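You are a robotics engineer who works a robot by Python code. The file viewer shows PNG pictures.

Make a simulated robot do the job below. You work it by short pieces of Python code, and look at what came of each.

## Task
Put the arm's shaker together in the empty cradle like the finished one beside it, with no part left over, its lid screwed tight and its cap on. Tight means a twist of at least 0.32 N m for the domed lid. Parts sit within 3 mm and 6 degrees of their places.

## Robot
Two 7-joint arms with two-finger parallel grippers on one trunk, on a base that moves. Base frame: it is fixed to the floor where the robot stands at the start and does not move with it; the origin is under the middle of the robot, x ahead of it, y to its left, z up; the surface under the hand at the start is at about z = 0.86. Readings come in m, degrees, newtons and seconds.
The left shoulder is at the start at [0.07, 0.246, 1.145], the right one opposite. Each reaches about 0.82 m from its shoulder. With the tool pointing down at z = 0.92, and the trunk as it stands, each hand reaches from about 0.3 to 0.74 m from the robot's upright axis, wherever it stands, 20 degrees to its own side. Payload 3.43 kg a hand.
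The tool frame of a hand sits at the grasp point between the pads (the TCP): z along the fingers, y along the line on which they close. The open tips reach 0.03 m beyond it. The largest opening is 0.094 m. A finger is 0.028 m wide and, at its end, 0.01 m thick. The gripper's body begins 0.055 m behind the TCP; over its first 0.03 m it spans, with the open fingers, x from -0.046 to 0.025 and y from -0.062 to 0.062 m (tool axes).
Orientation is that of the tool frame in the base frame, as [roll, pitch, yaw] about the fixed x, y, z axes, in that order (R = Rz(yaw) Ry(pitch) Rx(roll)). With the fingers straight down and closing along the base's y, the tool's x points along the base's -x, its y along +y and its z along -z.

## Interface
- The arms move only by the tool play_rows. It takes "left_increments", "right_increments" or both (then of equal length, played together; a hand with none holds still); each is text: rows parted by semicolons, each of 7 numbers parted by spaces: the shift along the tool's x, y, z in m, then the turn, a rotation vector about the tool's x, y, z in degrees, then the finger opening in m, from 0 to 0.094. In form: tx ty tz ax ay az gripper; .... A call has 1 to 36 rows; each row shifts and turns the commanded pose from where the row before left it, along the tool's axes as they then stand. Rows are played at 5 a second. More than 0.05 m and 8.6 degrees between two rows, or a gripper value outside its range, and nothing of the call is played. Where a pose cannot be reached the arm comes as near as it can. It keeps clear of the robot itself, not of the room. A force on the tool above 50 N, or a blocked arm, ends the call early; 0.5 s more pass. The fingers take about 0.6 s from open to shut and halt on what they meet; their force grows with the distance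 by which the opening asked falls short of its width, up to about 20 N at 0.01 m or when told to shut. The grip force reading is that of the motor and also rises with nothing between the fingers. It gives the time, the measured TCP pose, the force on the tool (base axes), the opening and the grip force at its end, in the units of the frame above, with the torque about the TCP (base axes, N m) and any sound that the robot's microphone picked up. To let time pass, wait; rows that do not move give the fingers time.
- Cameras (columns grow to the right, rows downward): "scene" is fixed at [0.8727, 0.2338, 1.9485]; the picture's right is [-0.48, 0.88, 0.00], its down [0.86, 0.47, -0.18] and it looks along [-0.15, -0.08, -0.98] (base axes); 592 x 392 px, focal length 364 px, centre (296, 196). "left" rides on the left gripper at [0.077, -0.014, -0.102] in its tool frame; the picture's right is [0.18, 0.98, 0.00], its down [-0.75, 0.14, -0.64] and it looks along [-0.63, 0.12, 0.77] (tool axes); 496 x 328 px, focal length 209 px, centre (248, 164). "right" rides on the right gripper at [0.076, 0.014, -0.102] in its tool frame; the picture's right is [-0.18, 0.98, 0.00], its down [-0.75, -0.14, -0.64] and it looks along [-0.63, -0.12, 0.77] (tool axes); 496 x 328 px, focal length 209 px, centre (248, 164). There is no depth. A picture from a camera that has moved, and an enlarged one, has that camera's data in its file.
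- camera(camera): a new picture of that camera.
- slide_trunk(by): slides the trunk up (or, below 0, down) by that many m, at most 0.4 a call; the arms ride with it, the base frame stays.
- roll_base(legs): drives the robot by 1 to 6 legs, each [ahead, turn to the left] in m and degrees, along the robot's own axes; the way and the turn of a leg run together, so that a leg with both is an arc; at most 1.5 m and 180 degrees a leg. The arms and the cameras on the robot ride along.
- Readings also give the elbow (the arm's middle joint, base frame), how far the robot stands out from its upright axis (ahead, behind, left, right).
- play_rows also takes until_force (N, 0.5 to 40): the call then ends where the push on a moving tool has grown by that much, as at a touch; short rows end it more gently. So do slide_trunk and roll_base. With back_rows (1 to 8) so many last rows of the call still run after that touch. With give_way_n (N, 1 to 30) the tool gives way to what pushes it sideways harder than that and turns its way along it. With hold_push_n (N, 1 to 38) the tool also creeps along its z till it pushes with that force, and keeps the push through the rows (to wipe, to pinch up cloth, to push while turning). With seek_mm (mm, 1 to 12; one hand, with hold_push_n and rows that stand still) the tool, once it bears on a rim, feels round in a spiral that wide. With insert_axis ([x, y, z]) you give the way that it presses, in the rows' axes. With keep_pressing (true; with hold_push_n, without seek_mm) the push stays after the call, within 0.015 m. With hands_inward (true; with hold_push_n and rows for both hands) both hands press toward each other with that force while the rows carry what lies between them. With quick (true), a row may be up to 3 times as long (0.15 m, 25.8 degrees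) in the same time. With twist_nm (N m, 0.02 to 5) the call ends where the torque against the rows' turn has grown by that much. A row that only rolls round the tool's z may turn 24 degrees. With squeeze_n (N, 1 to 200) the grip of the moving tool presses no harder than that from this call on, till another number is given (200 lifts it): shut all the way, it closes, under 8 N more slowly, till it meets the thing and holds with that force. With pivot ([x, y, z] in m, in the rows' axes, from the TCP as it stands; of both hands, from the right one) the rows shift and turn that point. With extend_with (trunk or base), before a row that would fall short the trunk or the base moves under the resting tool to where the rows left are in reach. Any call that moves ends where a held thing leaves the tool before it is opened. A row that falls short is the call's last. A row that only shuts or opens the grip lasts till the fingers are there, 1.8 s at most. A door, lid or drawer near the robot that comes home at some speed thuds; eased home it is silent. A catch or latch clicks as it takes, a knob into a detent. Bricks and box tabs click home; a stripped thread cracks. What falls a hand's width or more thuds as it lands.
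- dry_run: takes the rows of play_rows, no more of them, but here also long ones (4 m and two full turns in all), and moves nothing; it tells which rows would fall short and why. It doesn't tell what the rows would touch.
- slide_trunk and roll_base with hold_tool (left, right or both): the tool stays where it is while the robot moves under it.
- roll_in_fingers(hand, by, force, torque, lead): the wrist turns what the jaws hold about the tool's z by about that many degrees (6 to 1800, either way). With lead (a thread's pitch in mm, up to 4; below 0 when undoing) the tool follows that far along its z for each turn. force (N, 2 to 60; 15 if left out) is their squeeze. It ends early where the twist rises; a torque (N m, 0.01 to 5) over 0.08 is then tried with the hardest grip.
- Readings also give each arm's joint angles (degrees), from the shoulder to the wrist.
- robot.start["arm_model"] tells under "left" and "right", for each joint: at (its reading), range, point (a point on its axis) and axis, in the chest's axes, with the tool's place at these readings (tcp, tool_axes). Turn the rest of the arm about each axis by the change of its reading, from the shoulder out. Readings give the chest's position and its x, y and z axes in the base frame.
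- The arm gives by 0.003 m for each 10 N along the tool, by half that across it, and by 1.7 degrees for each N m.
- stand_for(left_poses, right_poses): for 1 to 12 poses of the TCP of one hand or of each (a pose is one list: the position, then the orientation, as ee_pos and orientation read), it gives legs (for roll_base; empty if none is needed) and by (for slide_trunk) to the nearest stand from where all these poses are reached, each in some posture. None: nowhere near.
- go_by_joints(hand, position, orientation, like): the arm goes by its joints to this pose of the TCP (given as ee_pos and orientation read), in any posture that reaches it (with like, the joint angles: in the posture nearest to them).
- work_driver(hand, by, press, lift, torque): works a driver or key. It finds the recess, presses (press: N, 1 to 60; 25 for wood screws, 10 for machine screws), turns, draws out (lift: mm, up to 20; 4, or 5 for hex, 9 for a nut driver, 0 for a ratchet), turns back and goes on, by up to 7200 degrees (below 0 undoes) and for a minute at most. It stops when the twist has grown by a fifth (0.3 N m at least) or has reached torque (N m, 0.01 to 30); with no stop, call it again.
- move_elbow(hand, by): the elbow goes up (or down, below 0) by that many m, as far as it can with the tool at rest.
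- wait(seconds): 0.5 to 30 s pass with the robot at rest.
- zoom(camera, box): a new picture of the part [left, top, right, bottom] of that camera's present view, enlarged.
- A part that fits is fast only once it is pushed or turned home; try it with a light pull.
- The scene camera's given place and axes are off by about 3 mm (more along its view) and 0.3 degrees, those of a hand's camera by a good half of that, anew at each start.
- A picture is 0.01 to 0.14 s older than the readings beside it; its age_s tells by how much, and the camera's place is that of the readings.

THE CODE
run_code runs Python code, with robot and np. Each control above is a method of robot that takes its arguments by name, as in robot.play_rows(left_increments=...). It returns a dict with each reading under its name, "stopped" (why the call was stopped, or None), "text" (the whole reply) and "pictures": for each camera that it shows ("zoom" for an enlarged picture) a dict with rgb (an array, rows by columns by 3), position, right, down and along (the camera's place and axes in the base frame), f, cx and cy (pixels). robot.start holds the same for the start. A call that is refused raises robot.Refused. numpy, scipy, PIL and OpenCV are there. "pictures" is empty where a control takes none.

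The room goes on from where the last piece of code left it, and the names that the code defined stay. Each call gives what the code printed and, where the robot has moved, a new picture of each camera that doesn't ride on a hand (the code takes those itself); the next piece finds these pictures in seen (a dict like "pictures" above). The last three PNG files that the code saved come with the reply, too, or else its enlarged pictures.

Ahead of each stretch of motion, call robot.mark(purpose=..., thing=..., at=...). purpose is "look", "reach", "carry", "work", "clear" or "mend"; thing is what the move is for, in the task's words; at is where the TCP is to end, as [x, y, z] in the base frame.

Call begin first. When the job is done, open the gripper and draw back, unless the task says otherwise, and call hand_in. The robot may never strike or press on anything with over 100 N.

Request:
begin()

```text
The code runs in /workdir/runs/start0.
time_s: 0.0
left_ee_pos: [0.4342, 0.3959, 1.2435]
left_orientation: [179.9, 0.0, -180.0]
left_force: [-0.2, 0.4, -0.7]
left_moment: [-0.04, 0.02, 0.05]
left_opening: 0.0941
left_grasp_force: 0.0
left_joint angles: [169.6, -8.2, -32.9, 89.1, 45.4, -104.7, 0.5]
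left_elbow: [0.1479, 0.2232, 1.4263]
right_ee_pos: [0.5078, -0.072, 1.242]
right_orientation: [180.0, 0.0, 180.0]
right_force: [-0.1, 0.0, 0.2]
right_moment: [0.02, -0.02, 0.02]
right_opening: 0.0944
right_grasp_force: 0.0
right_joint angles: [154.9, 0.2, 32.7, 67.5, 22.7, -111.0, 66.0]
right_elbow: [0.2139, -0.2314, 1.3982]
trunk travel left (down, up): [-0.725, 0.115]
robot x, y, heading: [0.0006, -0.0017, 0.0]
stands out: [0.566, 0.272, 0.458, 0.311]
chest position: [0.0, -0.0004, 1.145]
chest axes: [[1.0, 0.0, -0.0001], [0.0, 1.0, -0.0001], [0.0001, 0.0001, 1.0]]
at 0 s; pictures: scene
```

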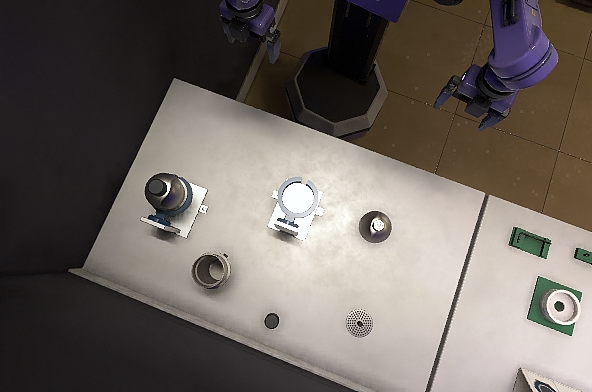

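```python
print(robot.start.keys())
print(robot.start['text'] if 'text' in robot.start else '')
print(robot.start['arm_model'])
from PIL import Image
def save(p,name,s=1):
    im=Image.fromarray(p['rgb'].astype(np.uint8))
    if s!=1: im=im.resize((int(im.width*s),int(im.height*s)),Image.LANCZOS)
    im.save(name)
z1=robot.zoom(camera='scene',box=[120,150,260,310])['pictures']['zoom']
z2=robot.zoom(camera='scene',box=[250,160,410,260])['pictures']['zoom']
z3=robot.zoom(camera='scene',box=[250,280,400,360])['pictures']['zoom']
for z in (z1,z2,z3): print({k:(v if k!='rgb' else v.shape) for k,v in z.items()})
```

```text
dict_keys(['stopped', 'text', 'time_s', 'left_ee_pos', 'left_orientation', 'left_force', 'left_moment', 'left_opening', 'left_grasp_force', 'left_joint angles', 'left_elbow', 'right_ee_pos', 'right_orientation', 'right_force', 'right_moment', 'right_opening', 'right_grasp_force', 'right_joint angles', 'right_elbow', 'trunk travel left (down, up)', 'robot x, y, heading', 'stands out', 'chest position', 'chest axes', 'pictures', 'arm_model'])
time_s: 0.0
left_ee_pos: [0.4342, 0.3959, 1.2435]
left_orientation: [179.9, 0.0, -180.0]
left_force: [-0.2, 0.4, -0.7]
left_moment: [-0.04, 0.02, 0.05]
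left_opening: 0.0941
left_grasp_force: 0.0
left_joint angles: [169.6, -8.2, -32.9, 89.1, 45.4, -104.7, 0.5]
left_elbow: [0.1479, 0.2232, 1.4263]
right_ee_pos: [0.5078, -0.072, 1.242]
right_orientation: [180.0, 0.0, 180.0]
right_force: [-0.1, 0.0, 0.2]
right_moment: [0.02, -0.02, 0.02]
right_opening: 0.0944
right_grasp_force: 0.0
right_joint angles: [154.9, 0.2, 32.7, 67.5, 22.7, -111.0, 66.0]
right_elbow: [0.2139, -0.2314, 1.3982]
trunk travel left (down, up): [-0.725, 0.115]
robot x, y, heading: [0.0006, -0.0017, 0.0]
stands out: [0.566, 0.272, 0.458, 0.311]
chest position: [0.0, -0.0004, 1.145]
chest axes: [[1.0, 0.0, -0.0001], [0.0, 1.0, -0.0001], [0.0001, 0.0001, 1.0]]
{'left': {'at': [169.6, -8.19, -32.91, 89.07, 45.43, -104.69, 0.5], 'range': [[-66.0, 170.0], [-23.0, 147.0], [-147.0, 147.0], [2.0, 144.0], [-164.0, 164.0], [-164.0, 164.0], [-172.0, 172.0]], 'point': [[0.0699, 0.177, 0.0001], [0.0699, 0.2462, 0.0001], [0.0854, 0.2338, 0.0847], [0.1465, 0.2208, 0.2797], [0.2415, 0.2737, 0.3023], [0.4332, 0.3954, 0.2888], [0.4332, 0.3954, 0.2338]], 'axis': [[0.0, -1.0, -0.0001], [-0.9836, 0.0, 0.1804], [-0.1786, 0.1426, -0.9735], [-0.5128, 0.831, 0.2158], [-0.8425, -0.5354, 0.0594], [-0.0081, -0.8661, 0.4999], [-0.0006, -0.0003, 1.0]], 'slides': [False, False, False, False, False, False, False], 'tcp': [0.4333, 0.3955, 0.0988], 'tool_axes': [[-1.0, 0.0003, -0.0006], [0.0003, 1.0, 0.0003], [0.0006, 0.0003, -1.0]]}, 'right': {'at': [154.94, 0.21, 32.74, 67.46, 22.65, -111.04, 65.97], 'range': [[-66.0, 170.0], [-23.0, 147.0], [-147.0, 147.0], [2.0, 144.0], [-164.0, 164.0], [-164.0, 164.0], [-172.0, 172.0]], 'point': [[0.0699, -0.1772, 0.0001], [0.0699, -0.2464, 0.0001], [0.1066, -0.2467, 0.0787], [0.2151, -0.2314, 0.2518], [0.3108, -0.1843, 0.2828], [0.508, -0.071, 0.2874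], [0.508, -0.071, 0.2324]], 'axis': [[0.0, -1.0, -0.0001], [0.9059, 0.0, -0.4235], [0.4235, -0.0037, 0.9059], [-0.4887, 0.8411, 0.2319], [0.8668, 0.4982, 0.02], [0.7912, -0.3526, -0.4997], [0.0008, 0.0004, -1.0]], 'slides': [False, False, False, False, False, False, False], 'tcp': [0.5081, -0.071, 0.0974], 'tool_axes': [[-1.0, 0.0003, -0.0008], [0.0003, 1.0, 0.0004], [0.0008, 0.0004, -1.0]]}}
{'position': array([0.8727, 0.2338, 1.9485]), 'right': array([-0.4782,  0.8783,  0.    ]), 'down': array([ 0.8646,  0.4708, -0.1754]), 'along': array([-0.154 , -0.0839, -0.9845]), 'f': 892.7, 'cx': 555.7, 'cy': 112.7, 'age_s': 0.084, 'rgb': (392, 592, 3)}
{'position': array([0.8727, 0.2338, 1.9485]), 'right': array([-0.4782,  0.8783,  0.    ]), 'down': array([ 0.8646,  0.4708, -0.1754]), 'along': array([-0.154 , -0.0839, -0.9845]), 'f': 1348.1, 'cx': 170.2, 'cy': 144.2, 'age_s': 0.084, 'rgb': (392, 592, 3)}
{'position': array([0.8727, 0.2338, 1.9485]), 'right': array([-0.4782,  0.8783,  0.    ]), 'down': array([ 0.8646,  0.4708, -0.1754]), 'along': array([-0.154 , -0.0839, -0.9845]), 'f': 1438.0, 'cx': 181.5, 'cy': -293.4, 'age_s': 0.084, 'rgb': (392, 592, 3)}
at 0 s; pictures: 002_zoom.png, 003_zoom.png, 004_zoom.png
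```

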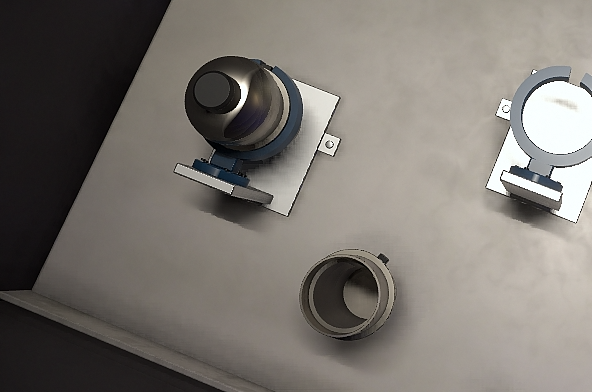

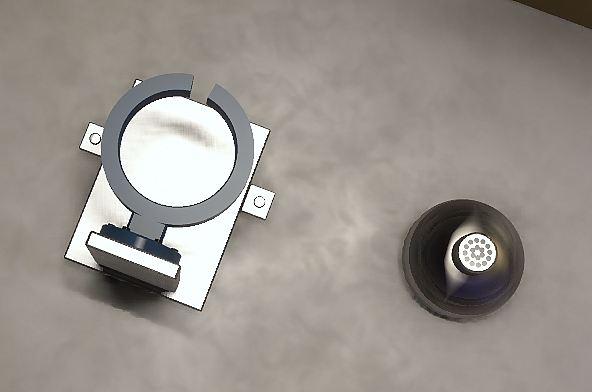

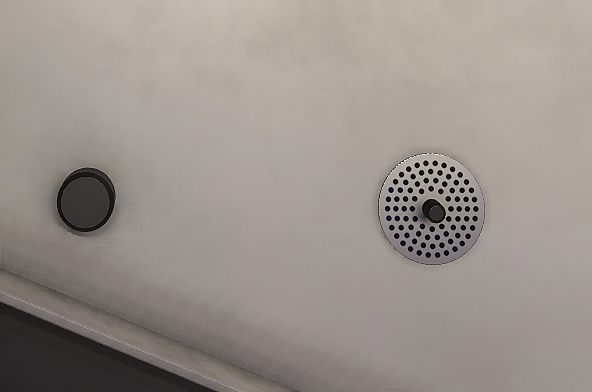

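```python
cl=robot.camera(camera='left'); cr=robot.camera(camera='right')
L0=cl['pictures']['left']; R0=cr['pictures']['right']
for z in (L0,R0): print({k:(v if k!='rgb' else v.shape) for k,v in z.items()})
save(L0,'L0.png',2); save(R0,'R0.png',2)
S0=robot.start['pictures']['scene']
save(S0,'S0.png',2)
```

```text
{'position': array([0.3576, 0.3828, 1.3472]), 'right': array([-1.834e-01,  9.831e-01,  3.000e-04]), 'down': array([0.7527, 0.1402, 0.6432]), 'along': array([ 0.6322,  0.1183, -0.7657]), 'f': 208.9, 'cx': 248.0, 'cy': 164.0, 'age_s': 0.044, 'rgb': (328, 496, 3)}
{'position': array([ 0.4335, -0.0565,  1.346 ]), 'right': array([0.1855, 0.9827, 0.    ]), 'down': array([ 0.7535, -0.1423,  0.6419]), 'along': array([ 0.6308, -0.1191, -0.7668]), 'f': 208.9, 'cx': 248.0, 'cy': 164.0, 'age_s': 0.044, 'rgb': (328, 496, 3)}
at 0 s; pictures: L0.png, R0.png, S0.png
```

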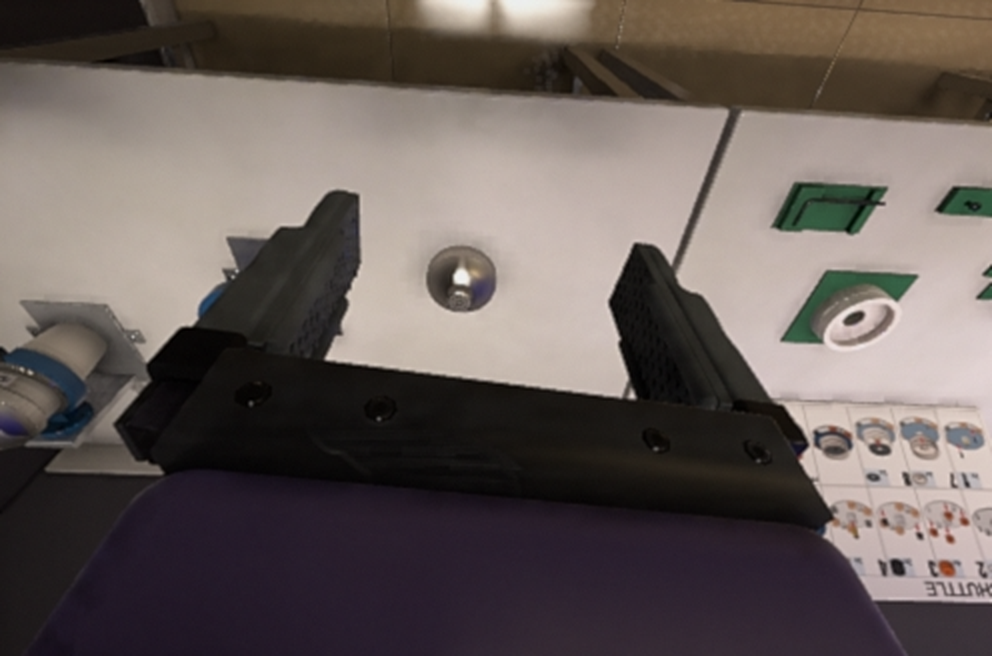

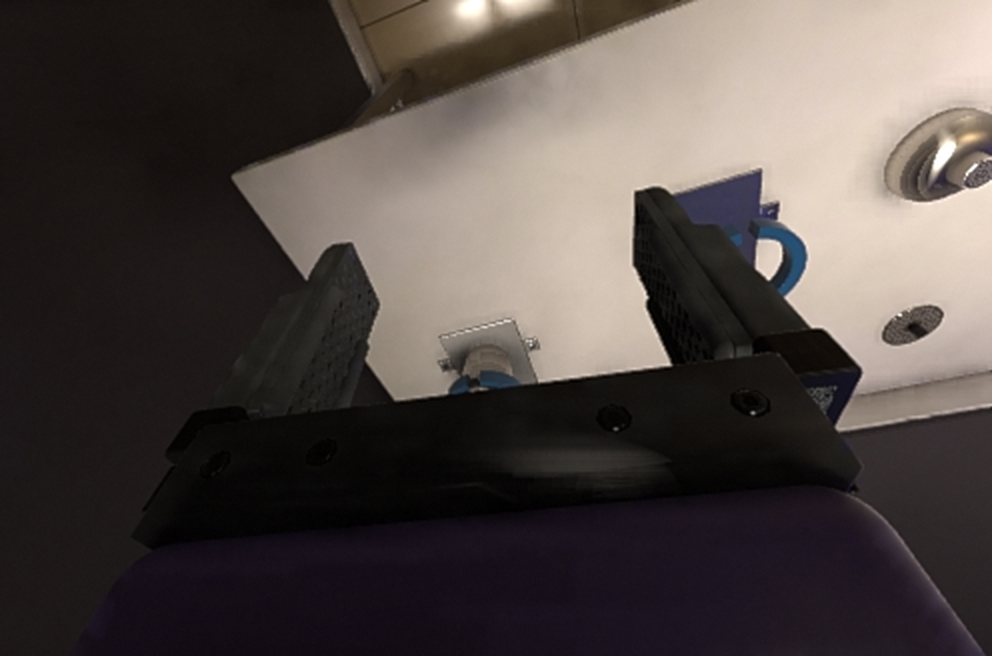

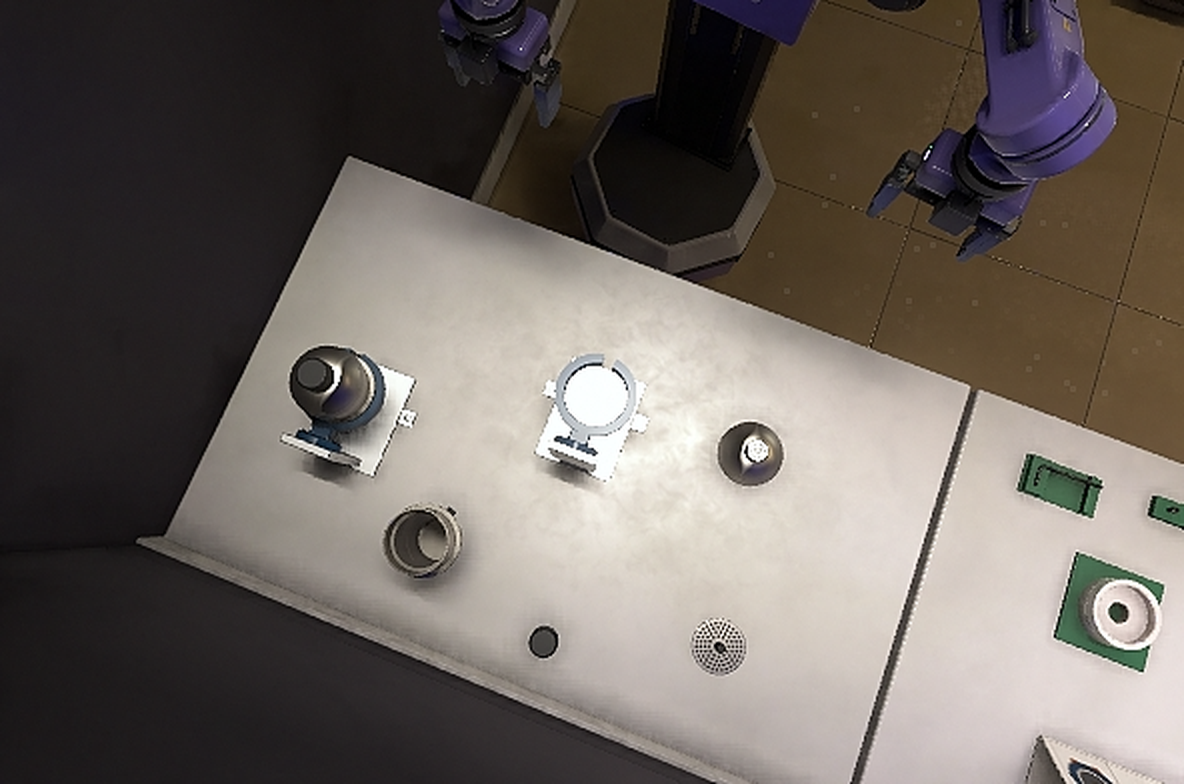

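```python
def zoom(cam,cx,cy,w=98,h=None,name=None,s=2):
    W,H=(592,392) if cam=='scene' else (496,328)
    if h is None: h=w*H/W
    box=[cx-w/2,cy-h/2,cx+w/2,cy+h/2]
    box=[int(round(b)) for b in box]
    if box[0]<0: box[2]-=box[0]; box[0]=0
    if box[1]<0: box[3]-=box[1]; box[1]=0
    if box[2]>W: box[0]-=box[2]-W; box[2]=W
    if box[3]>H: box[1]-=box[3]-H; box[3]=H
    p=robot.zoom(camera=cam,box=box)['pictures']['zoom']
    if name: save(p,name,s)
    return p
def ray(p,u,v):
    d=np.array(p['along'])+np.array(p['right'])*(u-p['cx'])/p['f']+np.array(p['down'])*(v-p['cy'])/p['f']
    return np.array(p['position']),d/np.linalg.norm(d)
def onz(p,u,v,z):
    o,d=ray(p,u,v); return o+d*(z-o[2])/d[2]
def proj(p,X):
    X=np.array(X,float)-np.array(p['position'])
    a=X@np.array(p['along'])
    return np.stack([p['cx']+p['f']*(X@np.array(p['right']))/a,p['cy']+p['f']*(X@np.array(p['down']))/a],-1)
def tri(*obs):
    A=np.zeros((3,3));b=np.zeros(3);rs=[]
    for p,u,v in obs:
        o,d=ray(p,u,v);M=np.eye(3)-np.outer(d,d);A+=M;b+=M@o;rs.append((o,M))
    X=np.linalg.solve(A,b)
    return X,[float(np.linalg.norm(M@(X-o))) for o,M in rs]
Zfin=zoom('scene',172,202,110,name='zfin.png')
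Zcup=zoom('scene',211,271,80,name='zcup.png')
Zcr=zoom('scene',297,207,110,name='zcr.png')
```

```text
at 0 s; pictures: zfin.png, zcup.png, zcr.png
```

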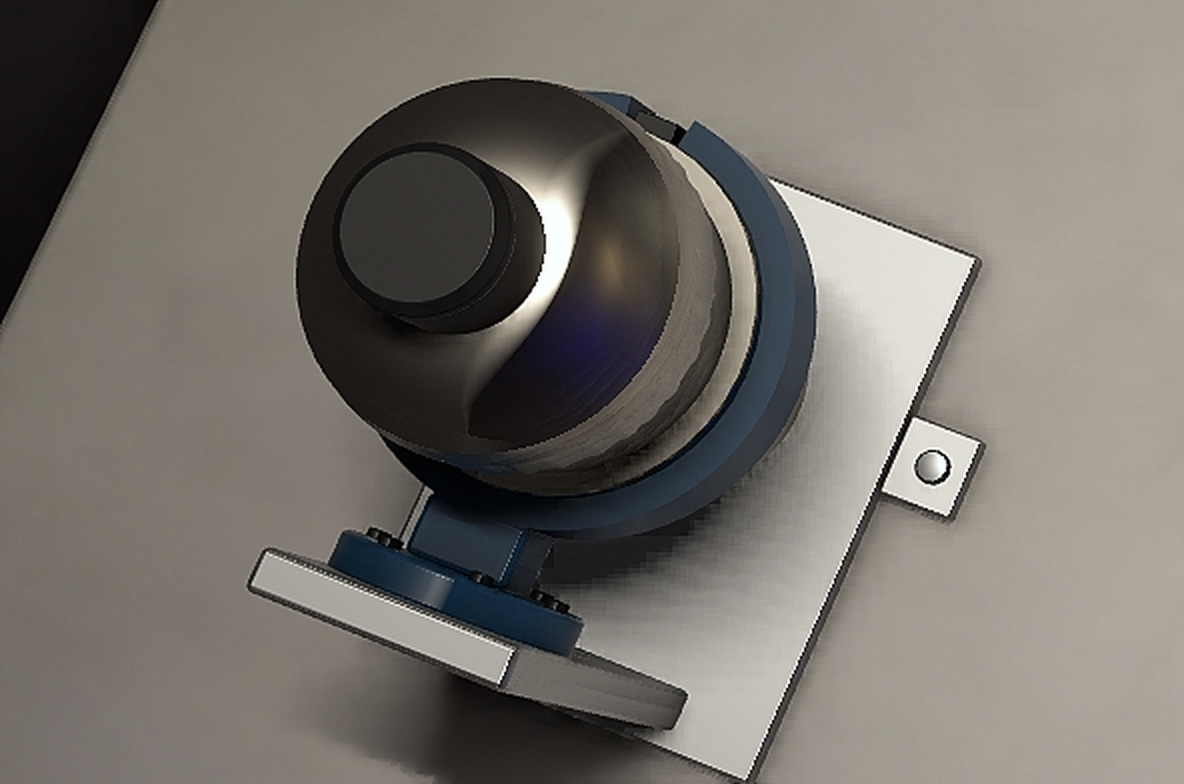

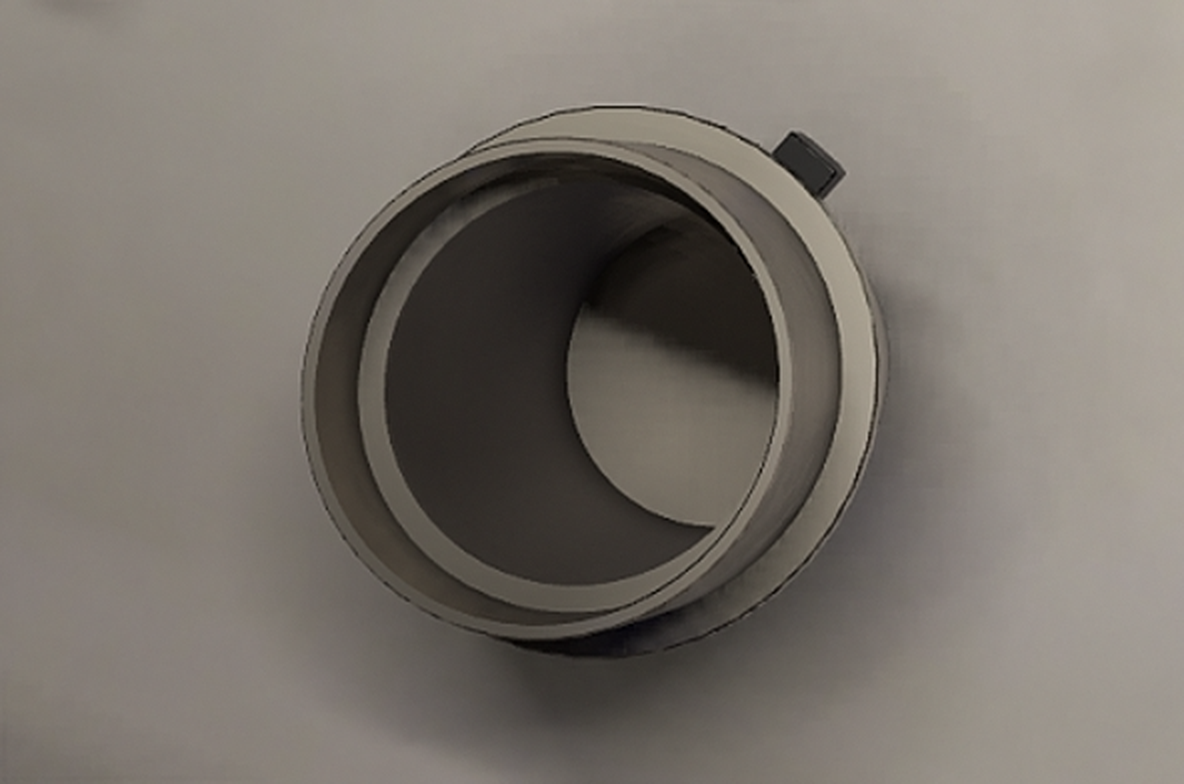

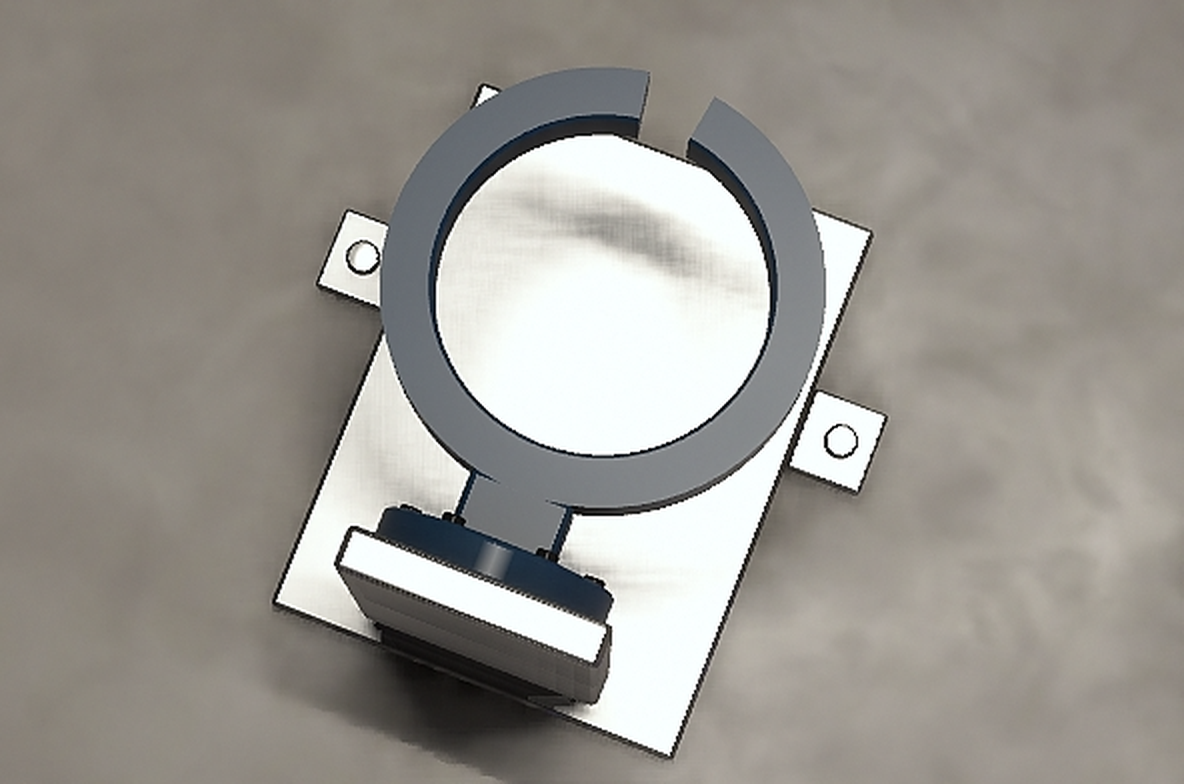

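```python
ZL_fin=zoom('left',41,187,124,name='a.png')
ZL_lid=zoom('left',230,140,83,name='b.png')
ZR_lid=zoom('right',455,80,83,name='c.png')
```

```text
at 0 s; pictures: a.png, b.png, c.png
```

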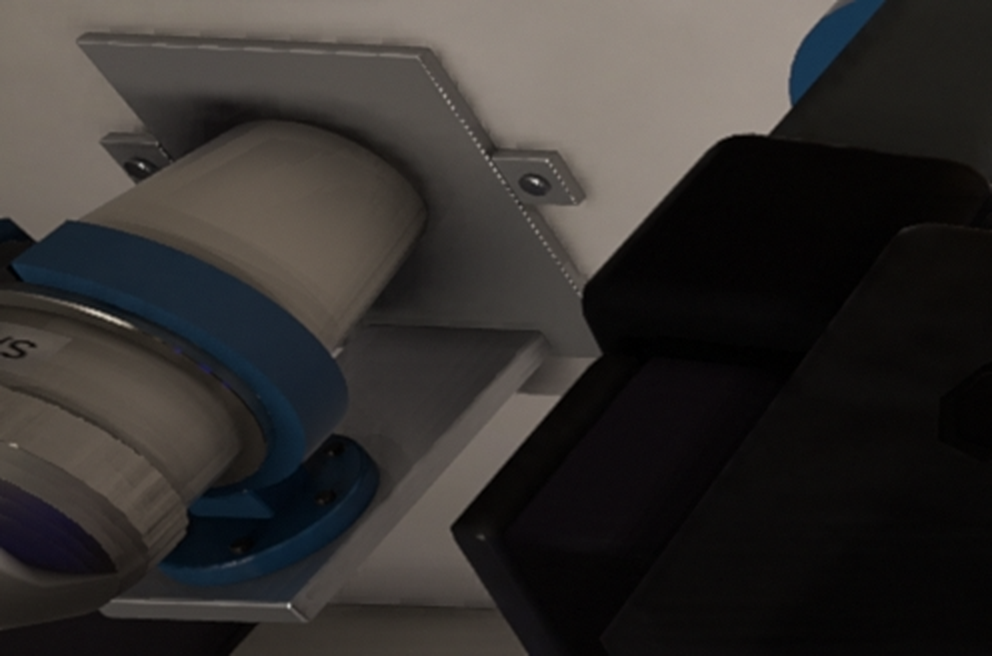

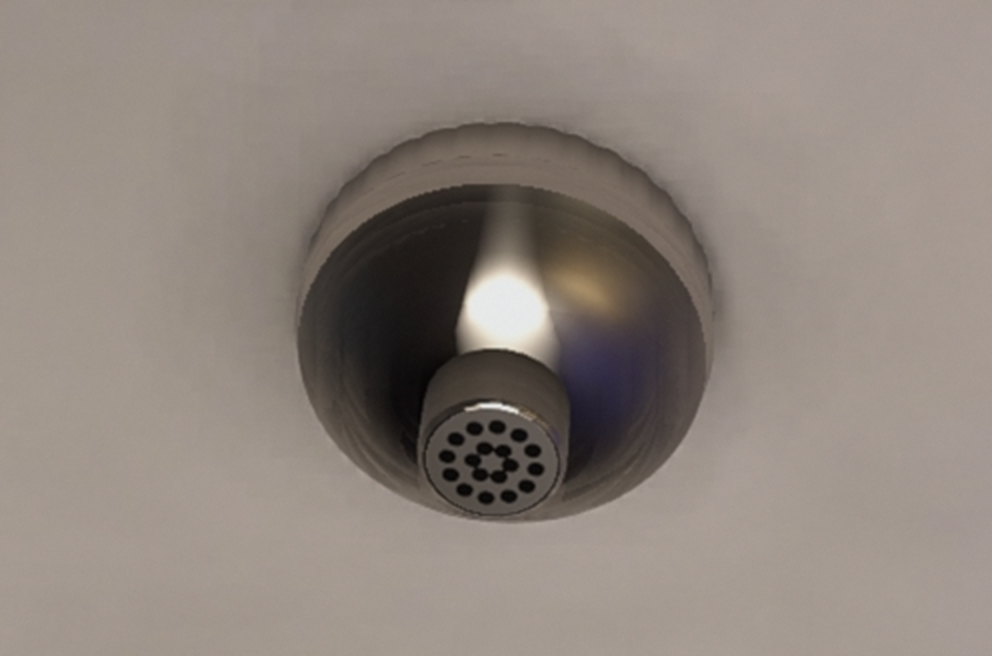

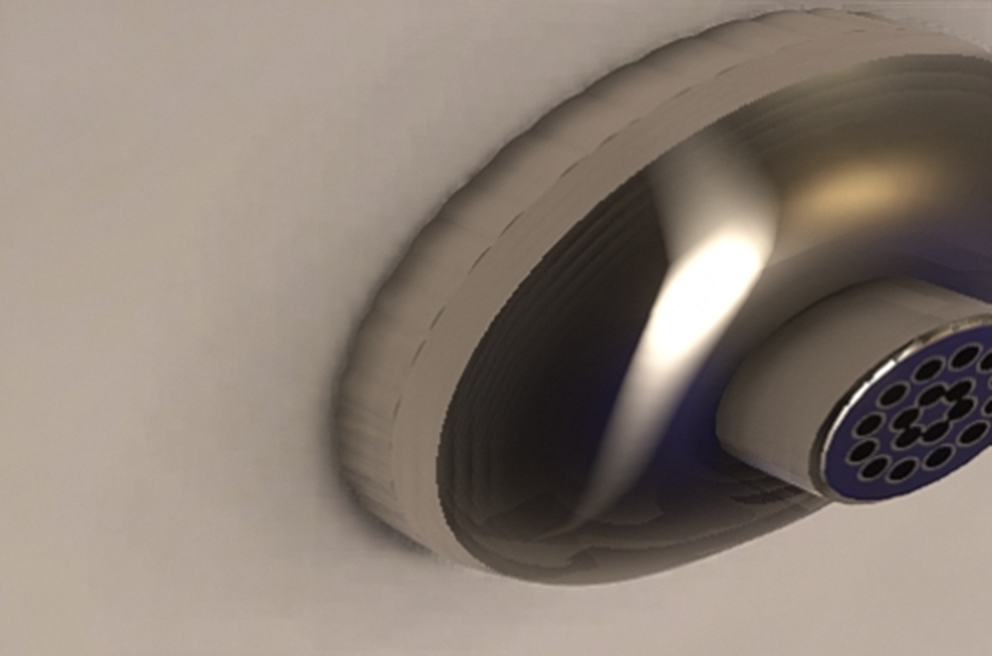

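```python
ZR_cr=zoom('right',370,118,110,name='a.png')
ZR_fin=zoom('right',244,180,83,name='b.png')
ZR_str=zoom('right',455,162,83,name='c.png')
```

```text
at 0 s; pictures: a.png, b.png, c.png
```

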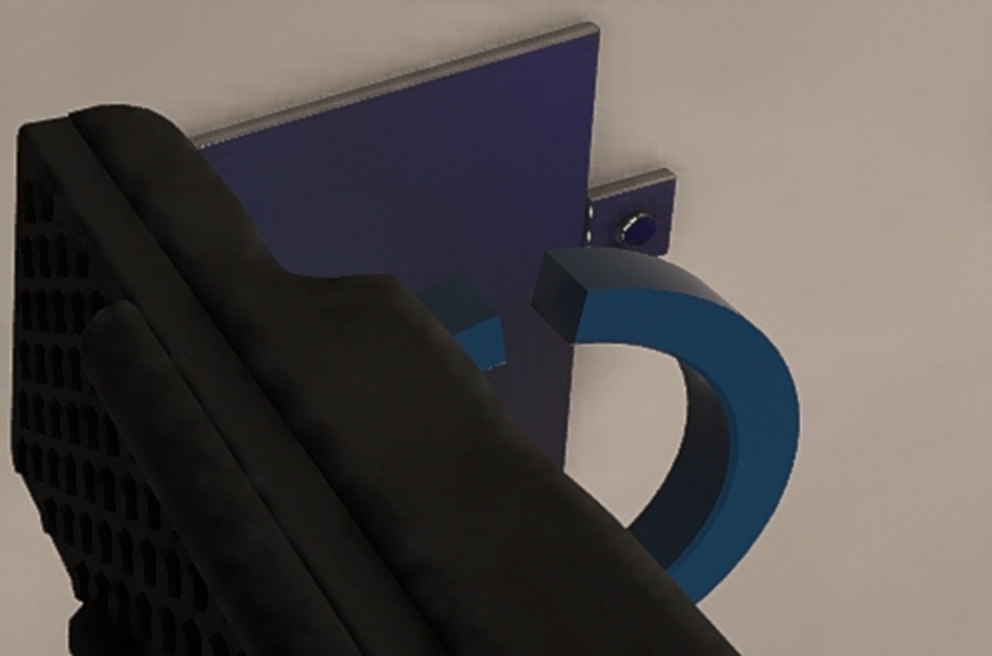

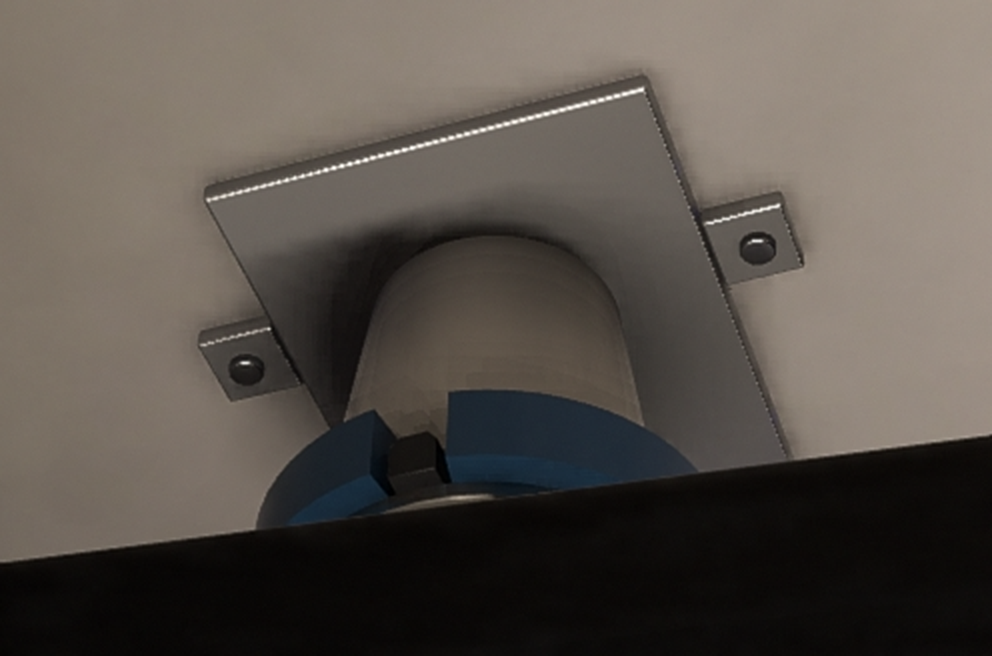

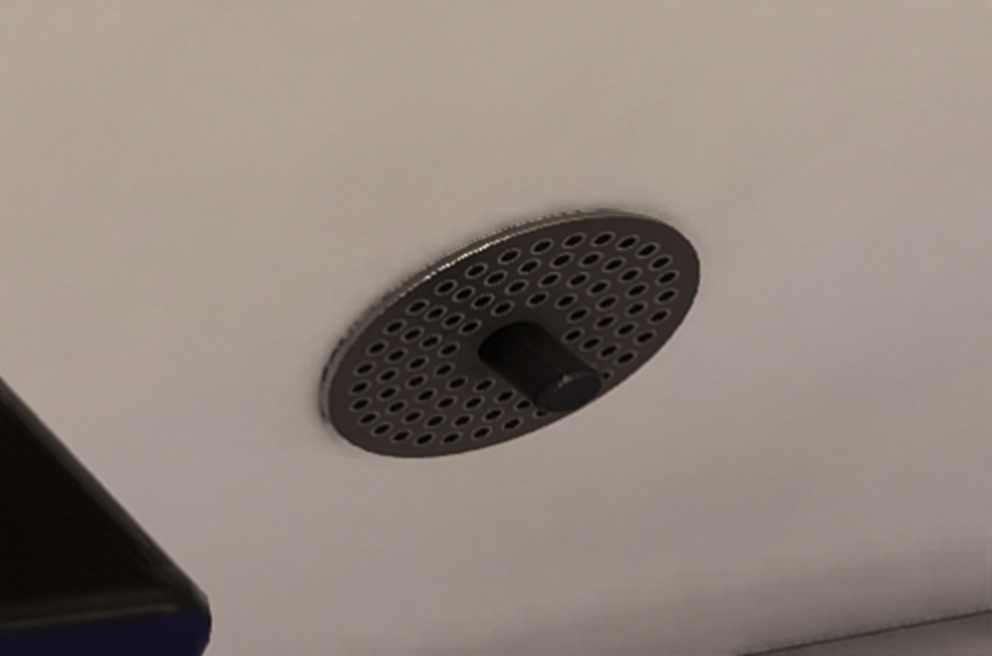

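```python
Zlid=zoom('scene',375,226,70,name='a.png')
Zcap=zoom('scene',272,321,60,name='b.png')
Zstr=zoom('scene',359,323,60,name='c.png')
```

```text
at 0 s; pictures: a.png, b.png, c.png
```

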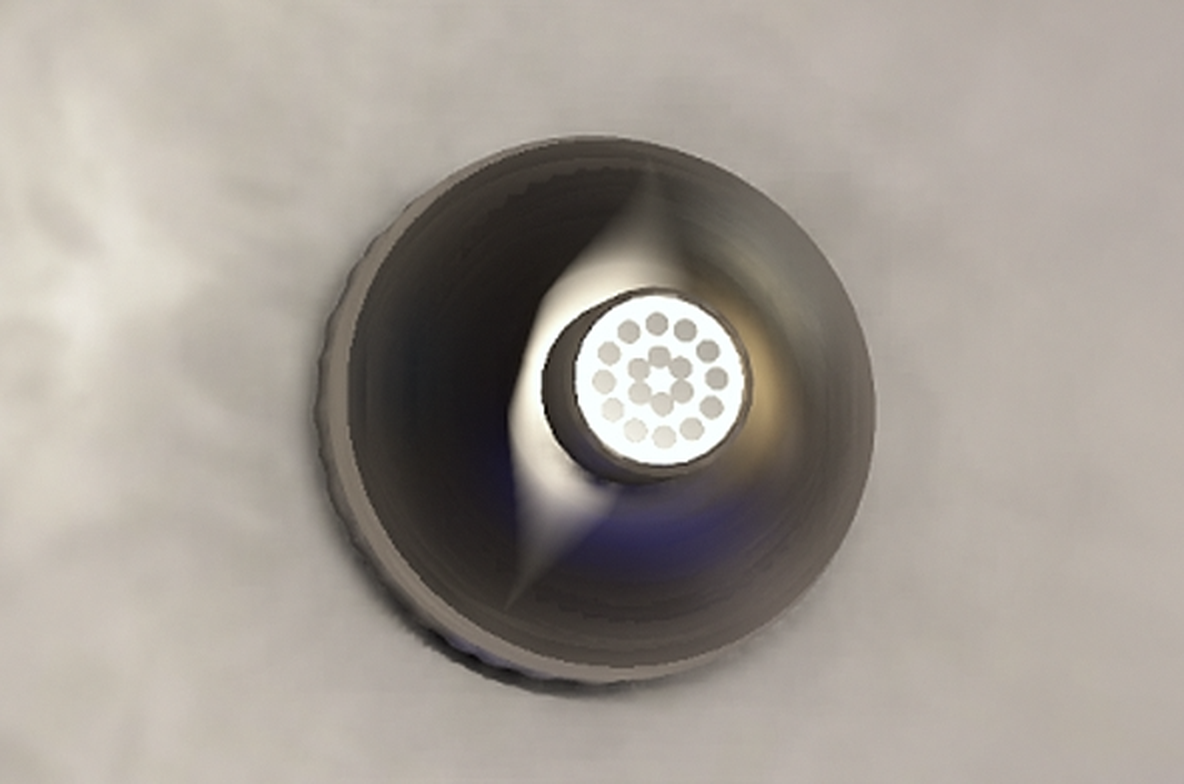

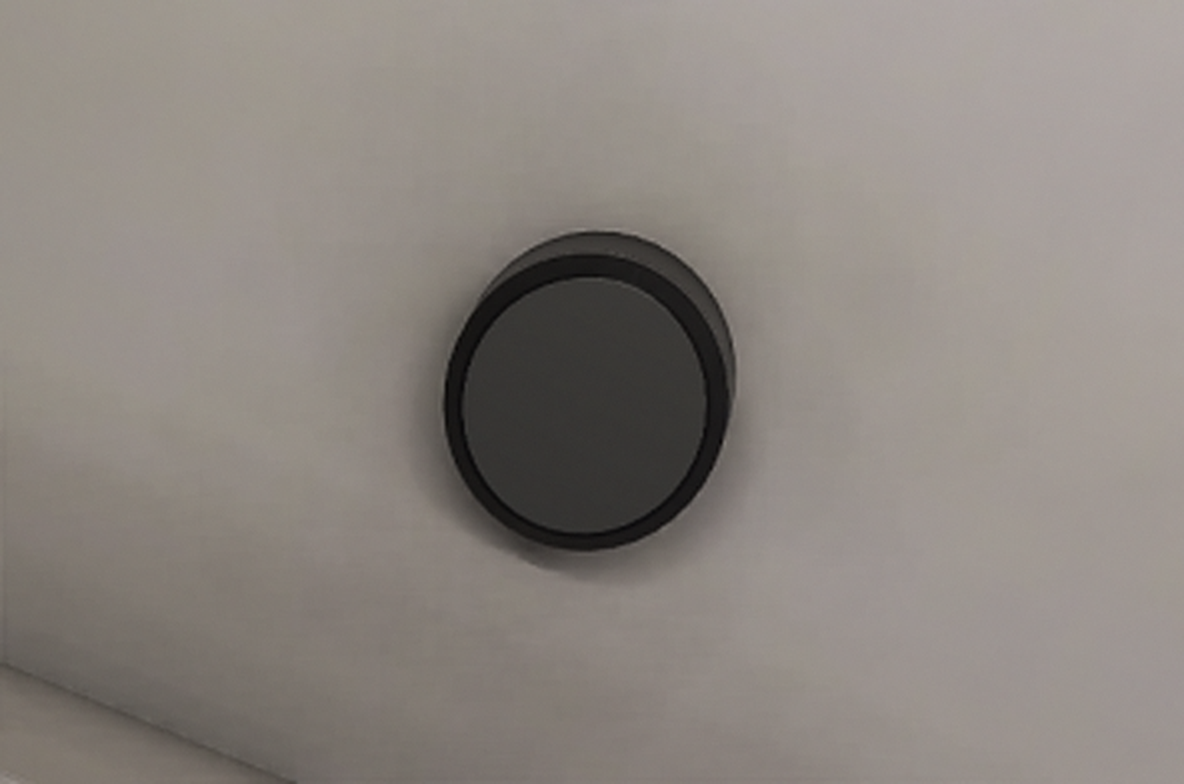

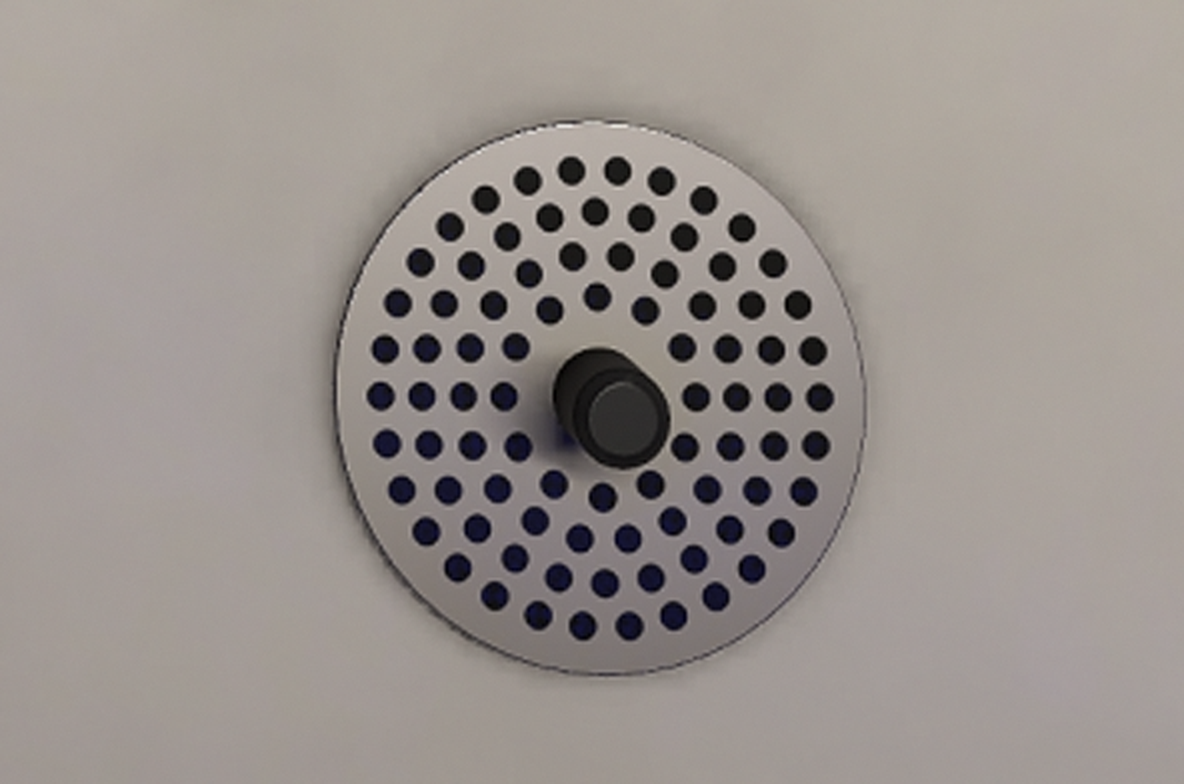

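```python
np.set_printoptions(precision=4,suppress=True)
def T2(*obs): 
    X,r=tri(*[(p,u/2,v/2) for p,u,v in obs]); return X,np.round(r,4)
print('spout top',T2((Zlid,660,380),(ZL_lid,492,462),(ZR_lid,933,413)))
print('spout top LR',T2((ZL_lid,492,462),(ZR_lid,933,413)))
print('knob top',T2((Zstr,621,419),(ZR_str,567,392)))
print('disc',T2((Zstr,600,397),(ZR_str,516,337)))
print('plate corner',T2((Zcr,871,233),(ZR_cr,597,33)))
print('screw',T2((Zcr,841,440),(ZR_cr,637,229)))
print('slot o+',T2((Zcr,716,97),(ZR_cr,588,291)))
print('slot i+',T2((Zcr,692,138),(ZR_cr,574,343)))
print('slot o-',T2((Zcr,650,72),(ZR_cr,500,317)))
print('slot i-',T2((Zcr,640,118),(ZR_cr,505,364)))
print('fin corner',T2((Zfin,976,260),(ZR_fin,645,90),(ZL_fin,420,57)))
print('fin corner LR',T2((ZR_fin,645,90),(ZL_fin,420,57)))
print('fin screw',T2((Zfin,932,466),(ZR_fin,757,247),(ZL_fin,534,184)))
print('fin screw LR',T2((ZR_fin,757,247),(ZL_fin,534,184)))
print('fin slot o+',T2((Zfin,695,121),(ZR_fin,447,455),(ZL_fin,10,266)))
print('fin upright top corner',T2((Zfin,516,648),(ZL_fin,293,603)))
```

```text
spout top (array([0.6733, 0.3939, 0.9251]), array([0.0024, 0.0012, 0.0016]))
spout top LR (array([0.6725, 0.395 , 0.9258]), array([0.0006, 0.0006]))
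knob top (array([0.9387, 0.4758, 0.8871]), array([0.0015, 0.0015]))
disc (array([0.938 , 0.4767, 0.8681]), array([0.0024, 0.0024]))
plate corner (array([0.6542, 0.2082, 0.8687]), array([0.0009, 0.0009]))
screw (array([0.7102, 0.2284, 0.8712]), array([0.0011, 0.0011]))
slot o+ (array([0.6633, 0.1597, 0.974 ]), array([0.0008, 0.0008]))
slot i+ (array([0.6756, 0.1593, 0.9741]), array([0.0008, 0.0008]))
slot o- (array([0.6657, 0.1419, 0.9747]), array([0.0008, 0.0008]))
slot i- (array([0.6777, 0.1452, 0.9748]), array([0.0006, 0.0006]))
fin corner (array([ 0.815 , -0.102 ,  0.8687]), array([0.0006, 0.0009, 0.0007]))
fin corner LR (array([ 0.8167, -0.103 ,  0.867 ]), array([0.0001, 0.0001]))
fin screw (array([ 0.8708, -0.0818,  0.8709]), array([0.0004, 0.0006, 0.0007]))
fin screw LR (array([ 0.8723, -0.0824,  0.8696]), array([0.0002, 0.0002]))
fin slot o+ (array([ 0.8237, -0.1506,  0.9755]), array([0.0008, 0.001 , 0.0007]))
fin upright top corner (array([ 0.957 , -0.108 ,  1.0024]), array([0.0005, 0.0005]))
at 0 s; pictures: none, as the robot has not moved
```

```python
from scipy.optimize import least_squares
def fitc(p,pts,z,s=2):
    P=np.array([onz(p,u/s,v/s,z)[:2] for u,v in pts])
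    c0=P.mean(0); r=least_squares(lambda q:np.linalg.norm(P-q[:2],axis=1)-q[2],[*c0,0.03])
    return r.x,np.abs(r.fun).max()
zt=0.863
for nm,uv in dict(nearR=(174,78),nearL=(485,193),farR=(82,269),farL=(425,392),mid=(330,137),near2=(592,233)).items(): print(nm,onz(S0,*uv,zt))
print('ring outer',fitc(Zcr,[(381,290),(600,68),(825,290),(620,509),(450,130),(760,133),(760,450),(447,450)],0.974))
print('ring inner',fitc(Zcr,[(429,290),(600,115),(777,290),(603,458)],0.974))
cuprim=[(302,392),(560,138),(793,385),(535,640)]
cupfl=[(615,106),(876,380),(600,658),(772,153),(820,560)]
cupbot=[(567,370),(712,526),(600,470),(610,262)]
for z in (0.95,0.96,0.97,0.98,0.99,1.0):
    print(z,'rim',fitc(Zcup,cuprim,z)[0],'fl',fitc(Zcup,cupfl,z)[0])
print('bottom in',fitc(Zcup,cupbot,0.868))
print('strainer',fitc(Zstr,[(335,390),(595,121),(866,400),(607,675)],0.867))
print('knob',fitc(Zstr,[(574,418),(620,367),(670,418),(622,468)],0.886))
print('lid',fitc(Zlid,[(316,410),(590,690),(400,615),(365,260)],0.864))
print('lid sk top',fitc(Zlid,[(348,400),(595,136),(876,405),(615,667)],0.885))
print('spout',fitc(Zlid,[(573,380),(660,288),(752,380),(662,470)],0.925))
print('cap bottom',fitc(Zcap,[(597,231),(736,370),(700,275),(500,277)],0.864))
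for z in (0.875,0.88,0.885,0.89,0.895):print('cap top',z,fitc(Zcap,[(444,403),(587,254),(729,403),(587,550)],z)[0],fitc(Zcap,[(463,405),(585,277),(707,405),(585,533)],z)[0])
```

```text
nearR [ 0.5522 -0.387   0.863 ]
nearL [0.4208 0.64   0.863 ]
farR [ 1.1922 -0.3043  0.863 ]
farL [1.0154 0.7172 0.863 ]
mid [0.4882 0.145  0.863 ]
near2 [0.3802 0.9676 0.863 ]
ring outer (array([0.7208, 0.1574, 0.0564]), np.float64(0.0004954738825645594))
ring inner (array([0.7202, 0.157 , 0.0439]), np.float64(8.600739689668124e-06))
0.95 rim [1.0084 0.0385 0.0446] fl [1.0021 0.0479 0.0493]
0.96 rim [1.007  0.0405 0.0441] fl [1.0008 0.0498 0.0488]
0.97 rim [1.0057 0.0424 0.0437] fl [0.9995 0.0516 0.0483]
0.98 rim [1.0043 0.0444 0.0432] fl [0.9982 0.0535 0.0478]
0.99 rim [1.003  0.0464 0.0428] fl [0.9969 0.0554 0.0473]
1.0 rim [1.0016 0.0483 0.0423] fl [0.9956 0.0572 0.0468]
bottom in (array([0.9997, 0.0507, 0.0306]), np.float64(2.209730972620172e-05))
strainer (array([0.9395, 0.4752, 0.0384]), np.float64(3.9615584571307816e-05))
knob (array([0.9395, 0.4749, 0.0068]), np.float64(1.9868662738981024e-05))
lid (array([0.6761, 0.3921, 0.0467]), np.float64(0.00026032505735996275))
lid sk top (array([0.6737, 0.3921, 0.0457]), np.float64(0.00016584438902229187))
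spout (array([0.674, 0.392, 0.015]), np.float64(0.00014099715955660265))
cap bottom (array([1.0506, 0.254 , 0.0198]), np.float64(3.5590653044779985e-05))
cap top 0.875 [1.0531 0.2541 0.0204] [1.0536 0.2541 0.0176]
cap top 0.88 [1.0523 0.254  0.0203] [1.0528 0.254  0.0175]
cap top 0.885 [1.0515 0.2539 0.0202] [1.0519 0.2539 0.0174]
cap top 0.89 [1.0506 0.2538 0.0202] [1.0511 0.2538 0.0173]
cap top 0.895 [1.0498 0.2537 0.0201] [1.0503 0.2537 0.0173]
at 0 s; pictures: none, as the robot has not moved
```

```python
Zb=zoom('scene',340,70,210,name='a.png')
Zu=zoom('left',150,60,300,name='b.png')
Zu2=zoom('right',220,60,200,name='c.png')
for lp,rp in [([[0.9395,0.475,0.90,180,0,187],[0.674,0.392,0.93,180,0,187],[0.7205,0.157,1.08,180,0,187],[0.7205,0.157,1.14,180,0,187],[1.0506,0.254,0.895,180,0,187]],[[1.0,0.051,1.0,180,0,187],[1.0,0.051,1.15,180,0,187],[0.7205,0.157,1.15,180,0,187],[0.7205,0.157,1.0,180,0,187]]),
 ([[0.9395,0.475,0.90,180,0,187],[0.674,0.392,0.93,180,0,187],[0.7205,0.157,1.08,180,0,187],[0.7205,0.157,1.14,180,0,187]],[[1.0,0.051,1.0,180,0,187],[1.0,0.051,1.15,180,0,187],[0.7205,0.157,1.15,180,0,187],[0.7205,0.157,1.0,180,0,187]])]:
    r=robot.stand_for(left_poses=lp,right_poses=rp); print(r['text'])
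```

```text
legs: None
by: None
legs: [[0.0, 18.4], [0.4743, 0.0], [0.0, -3.4]]
by: 0.1
at 0 s; pictures: scene, a.png, b.png, c.png
```

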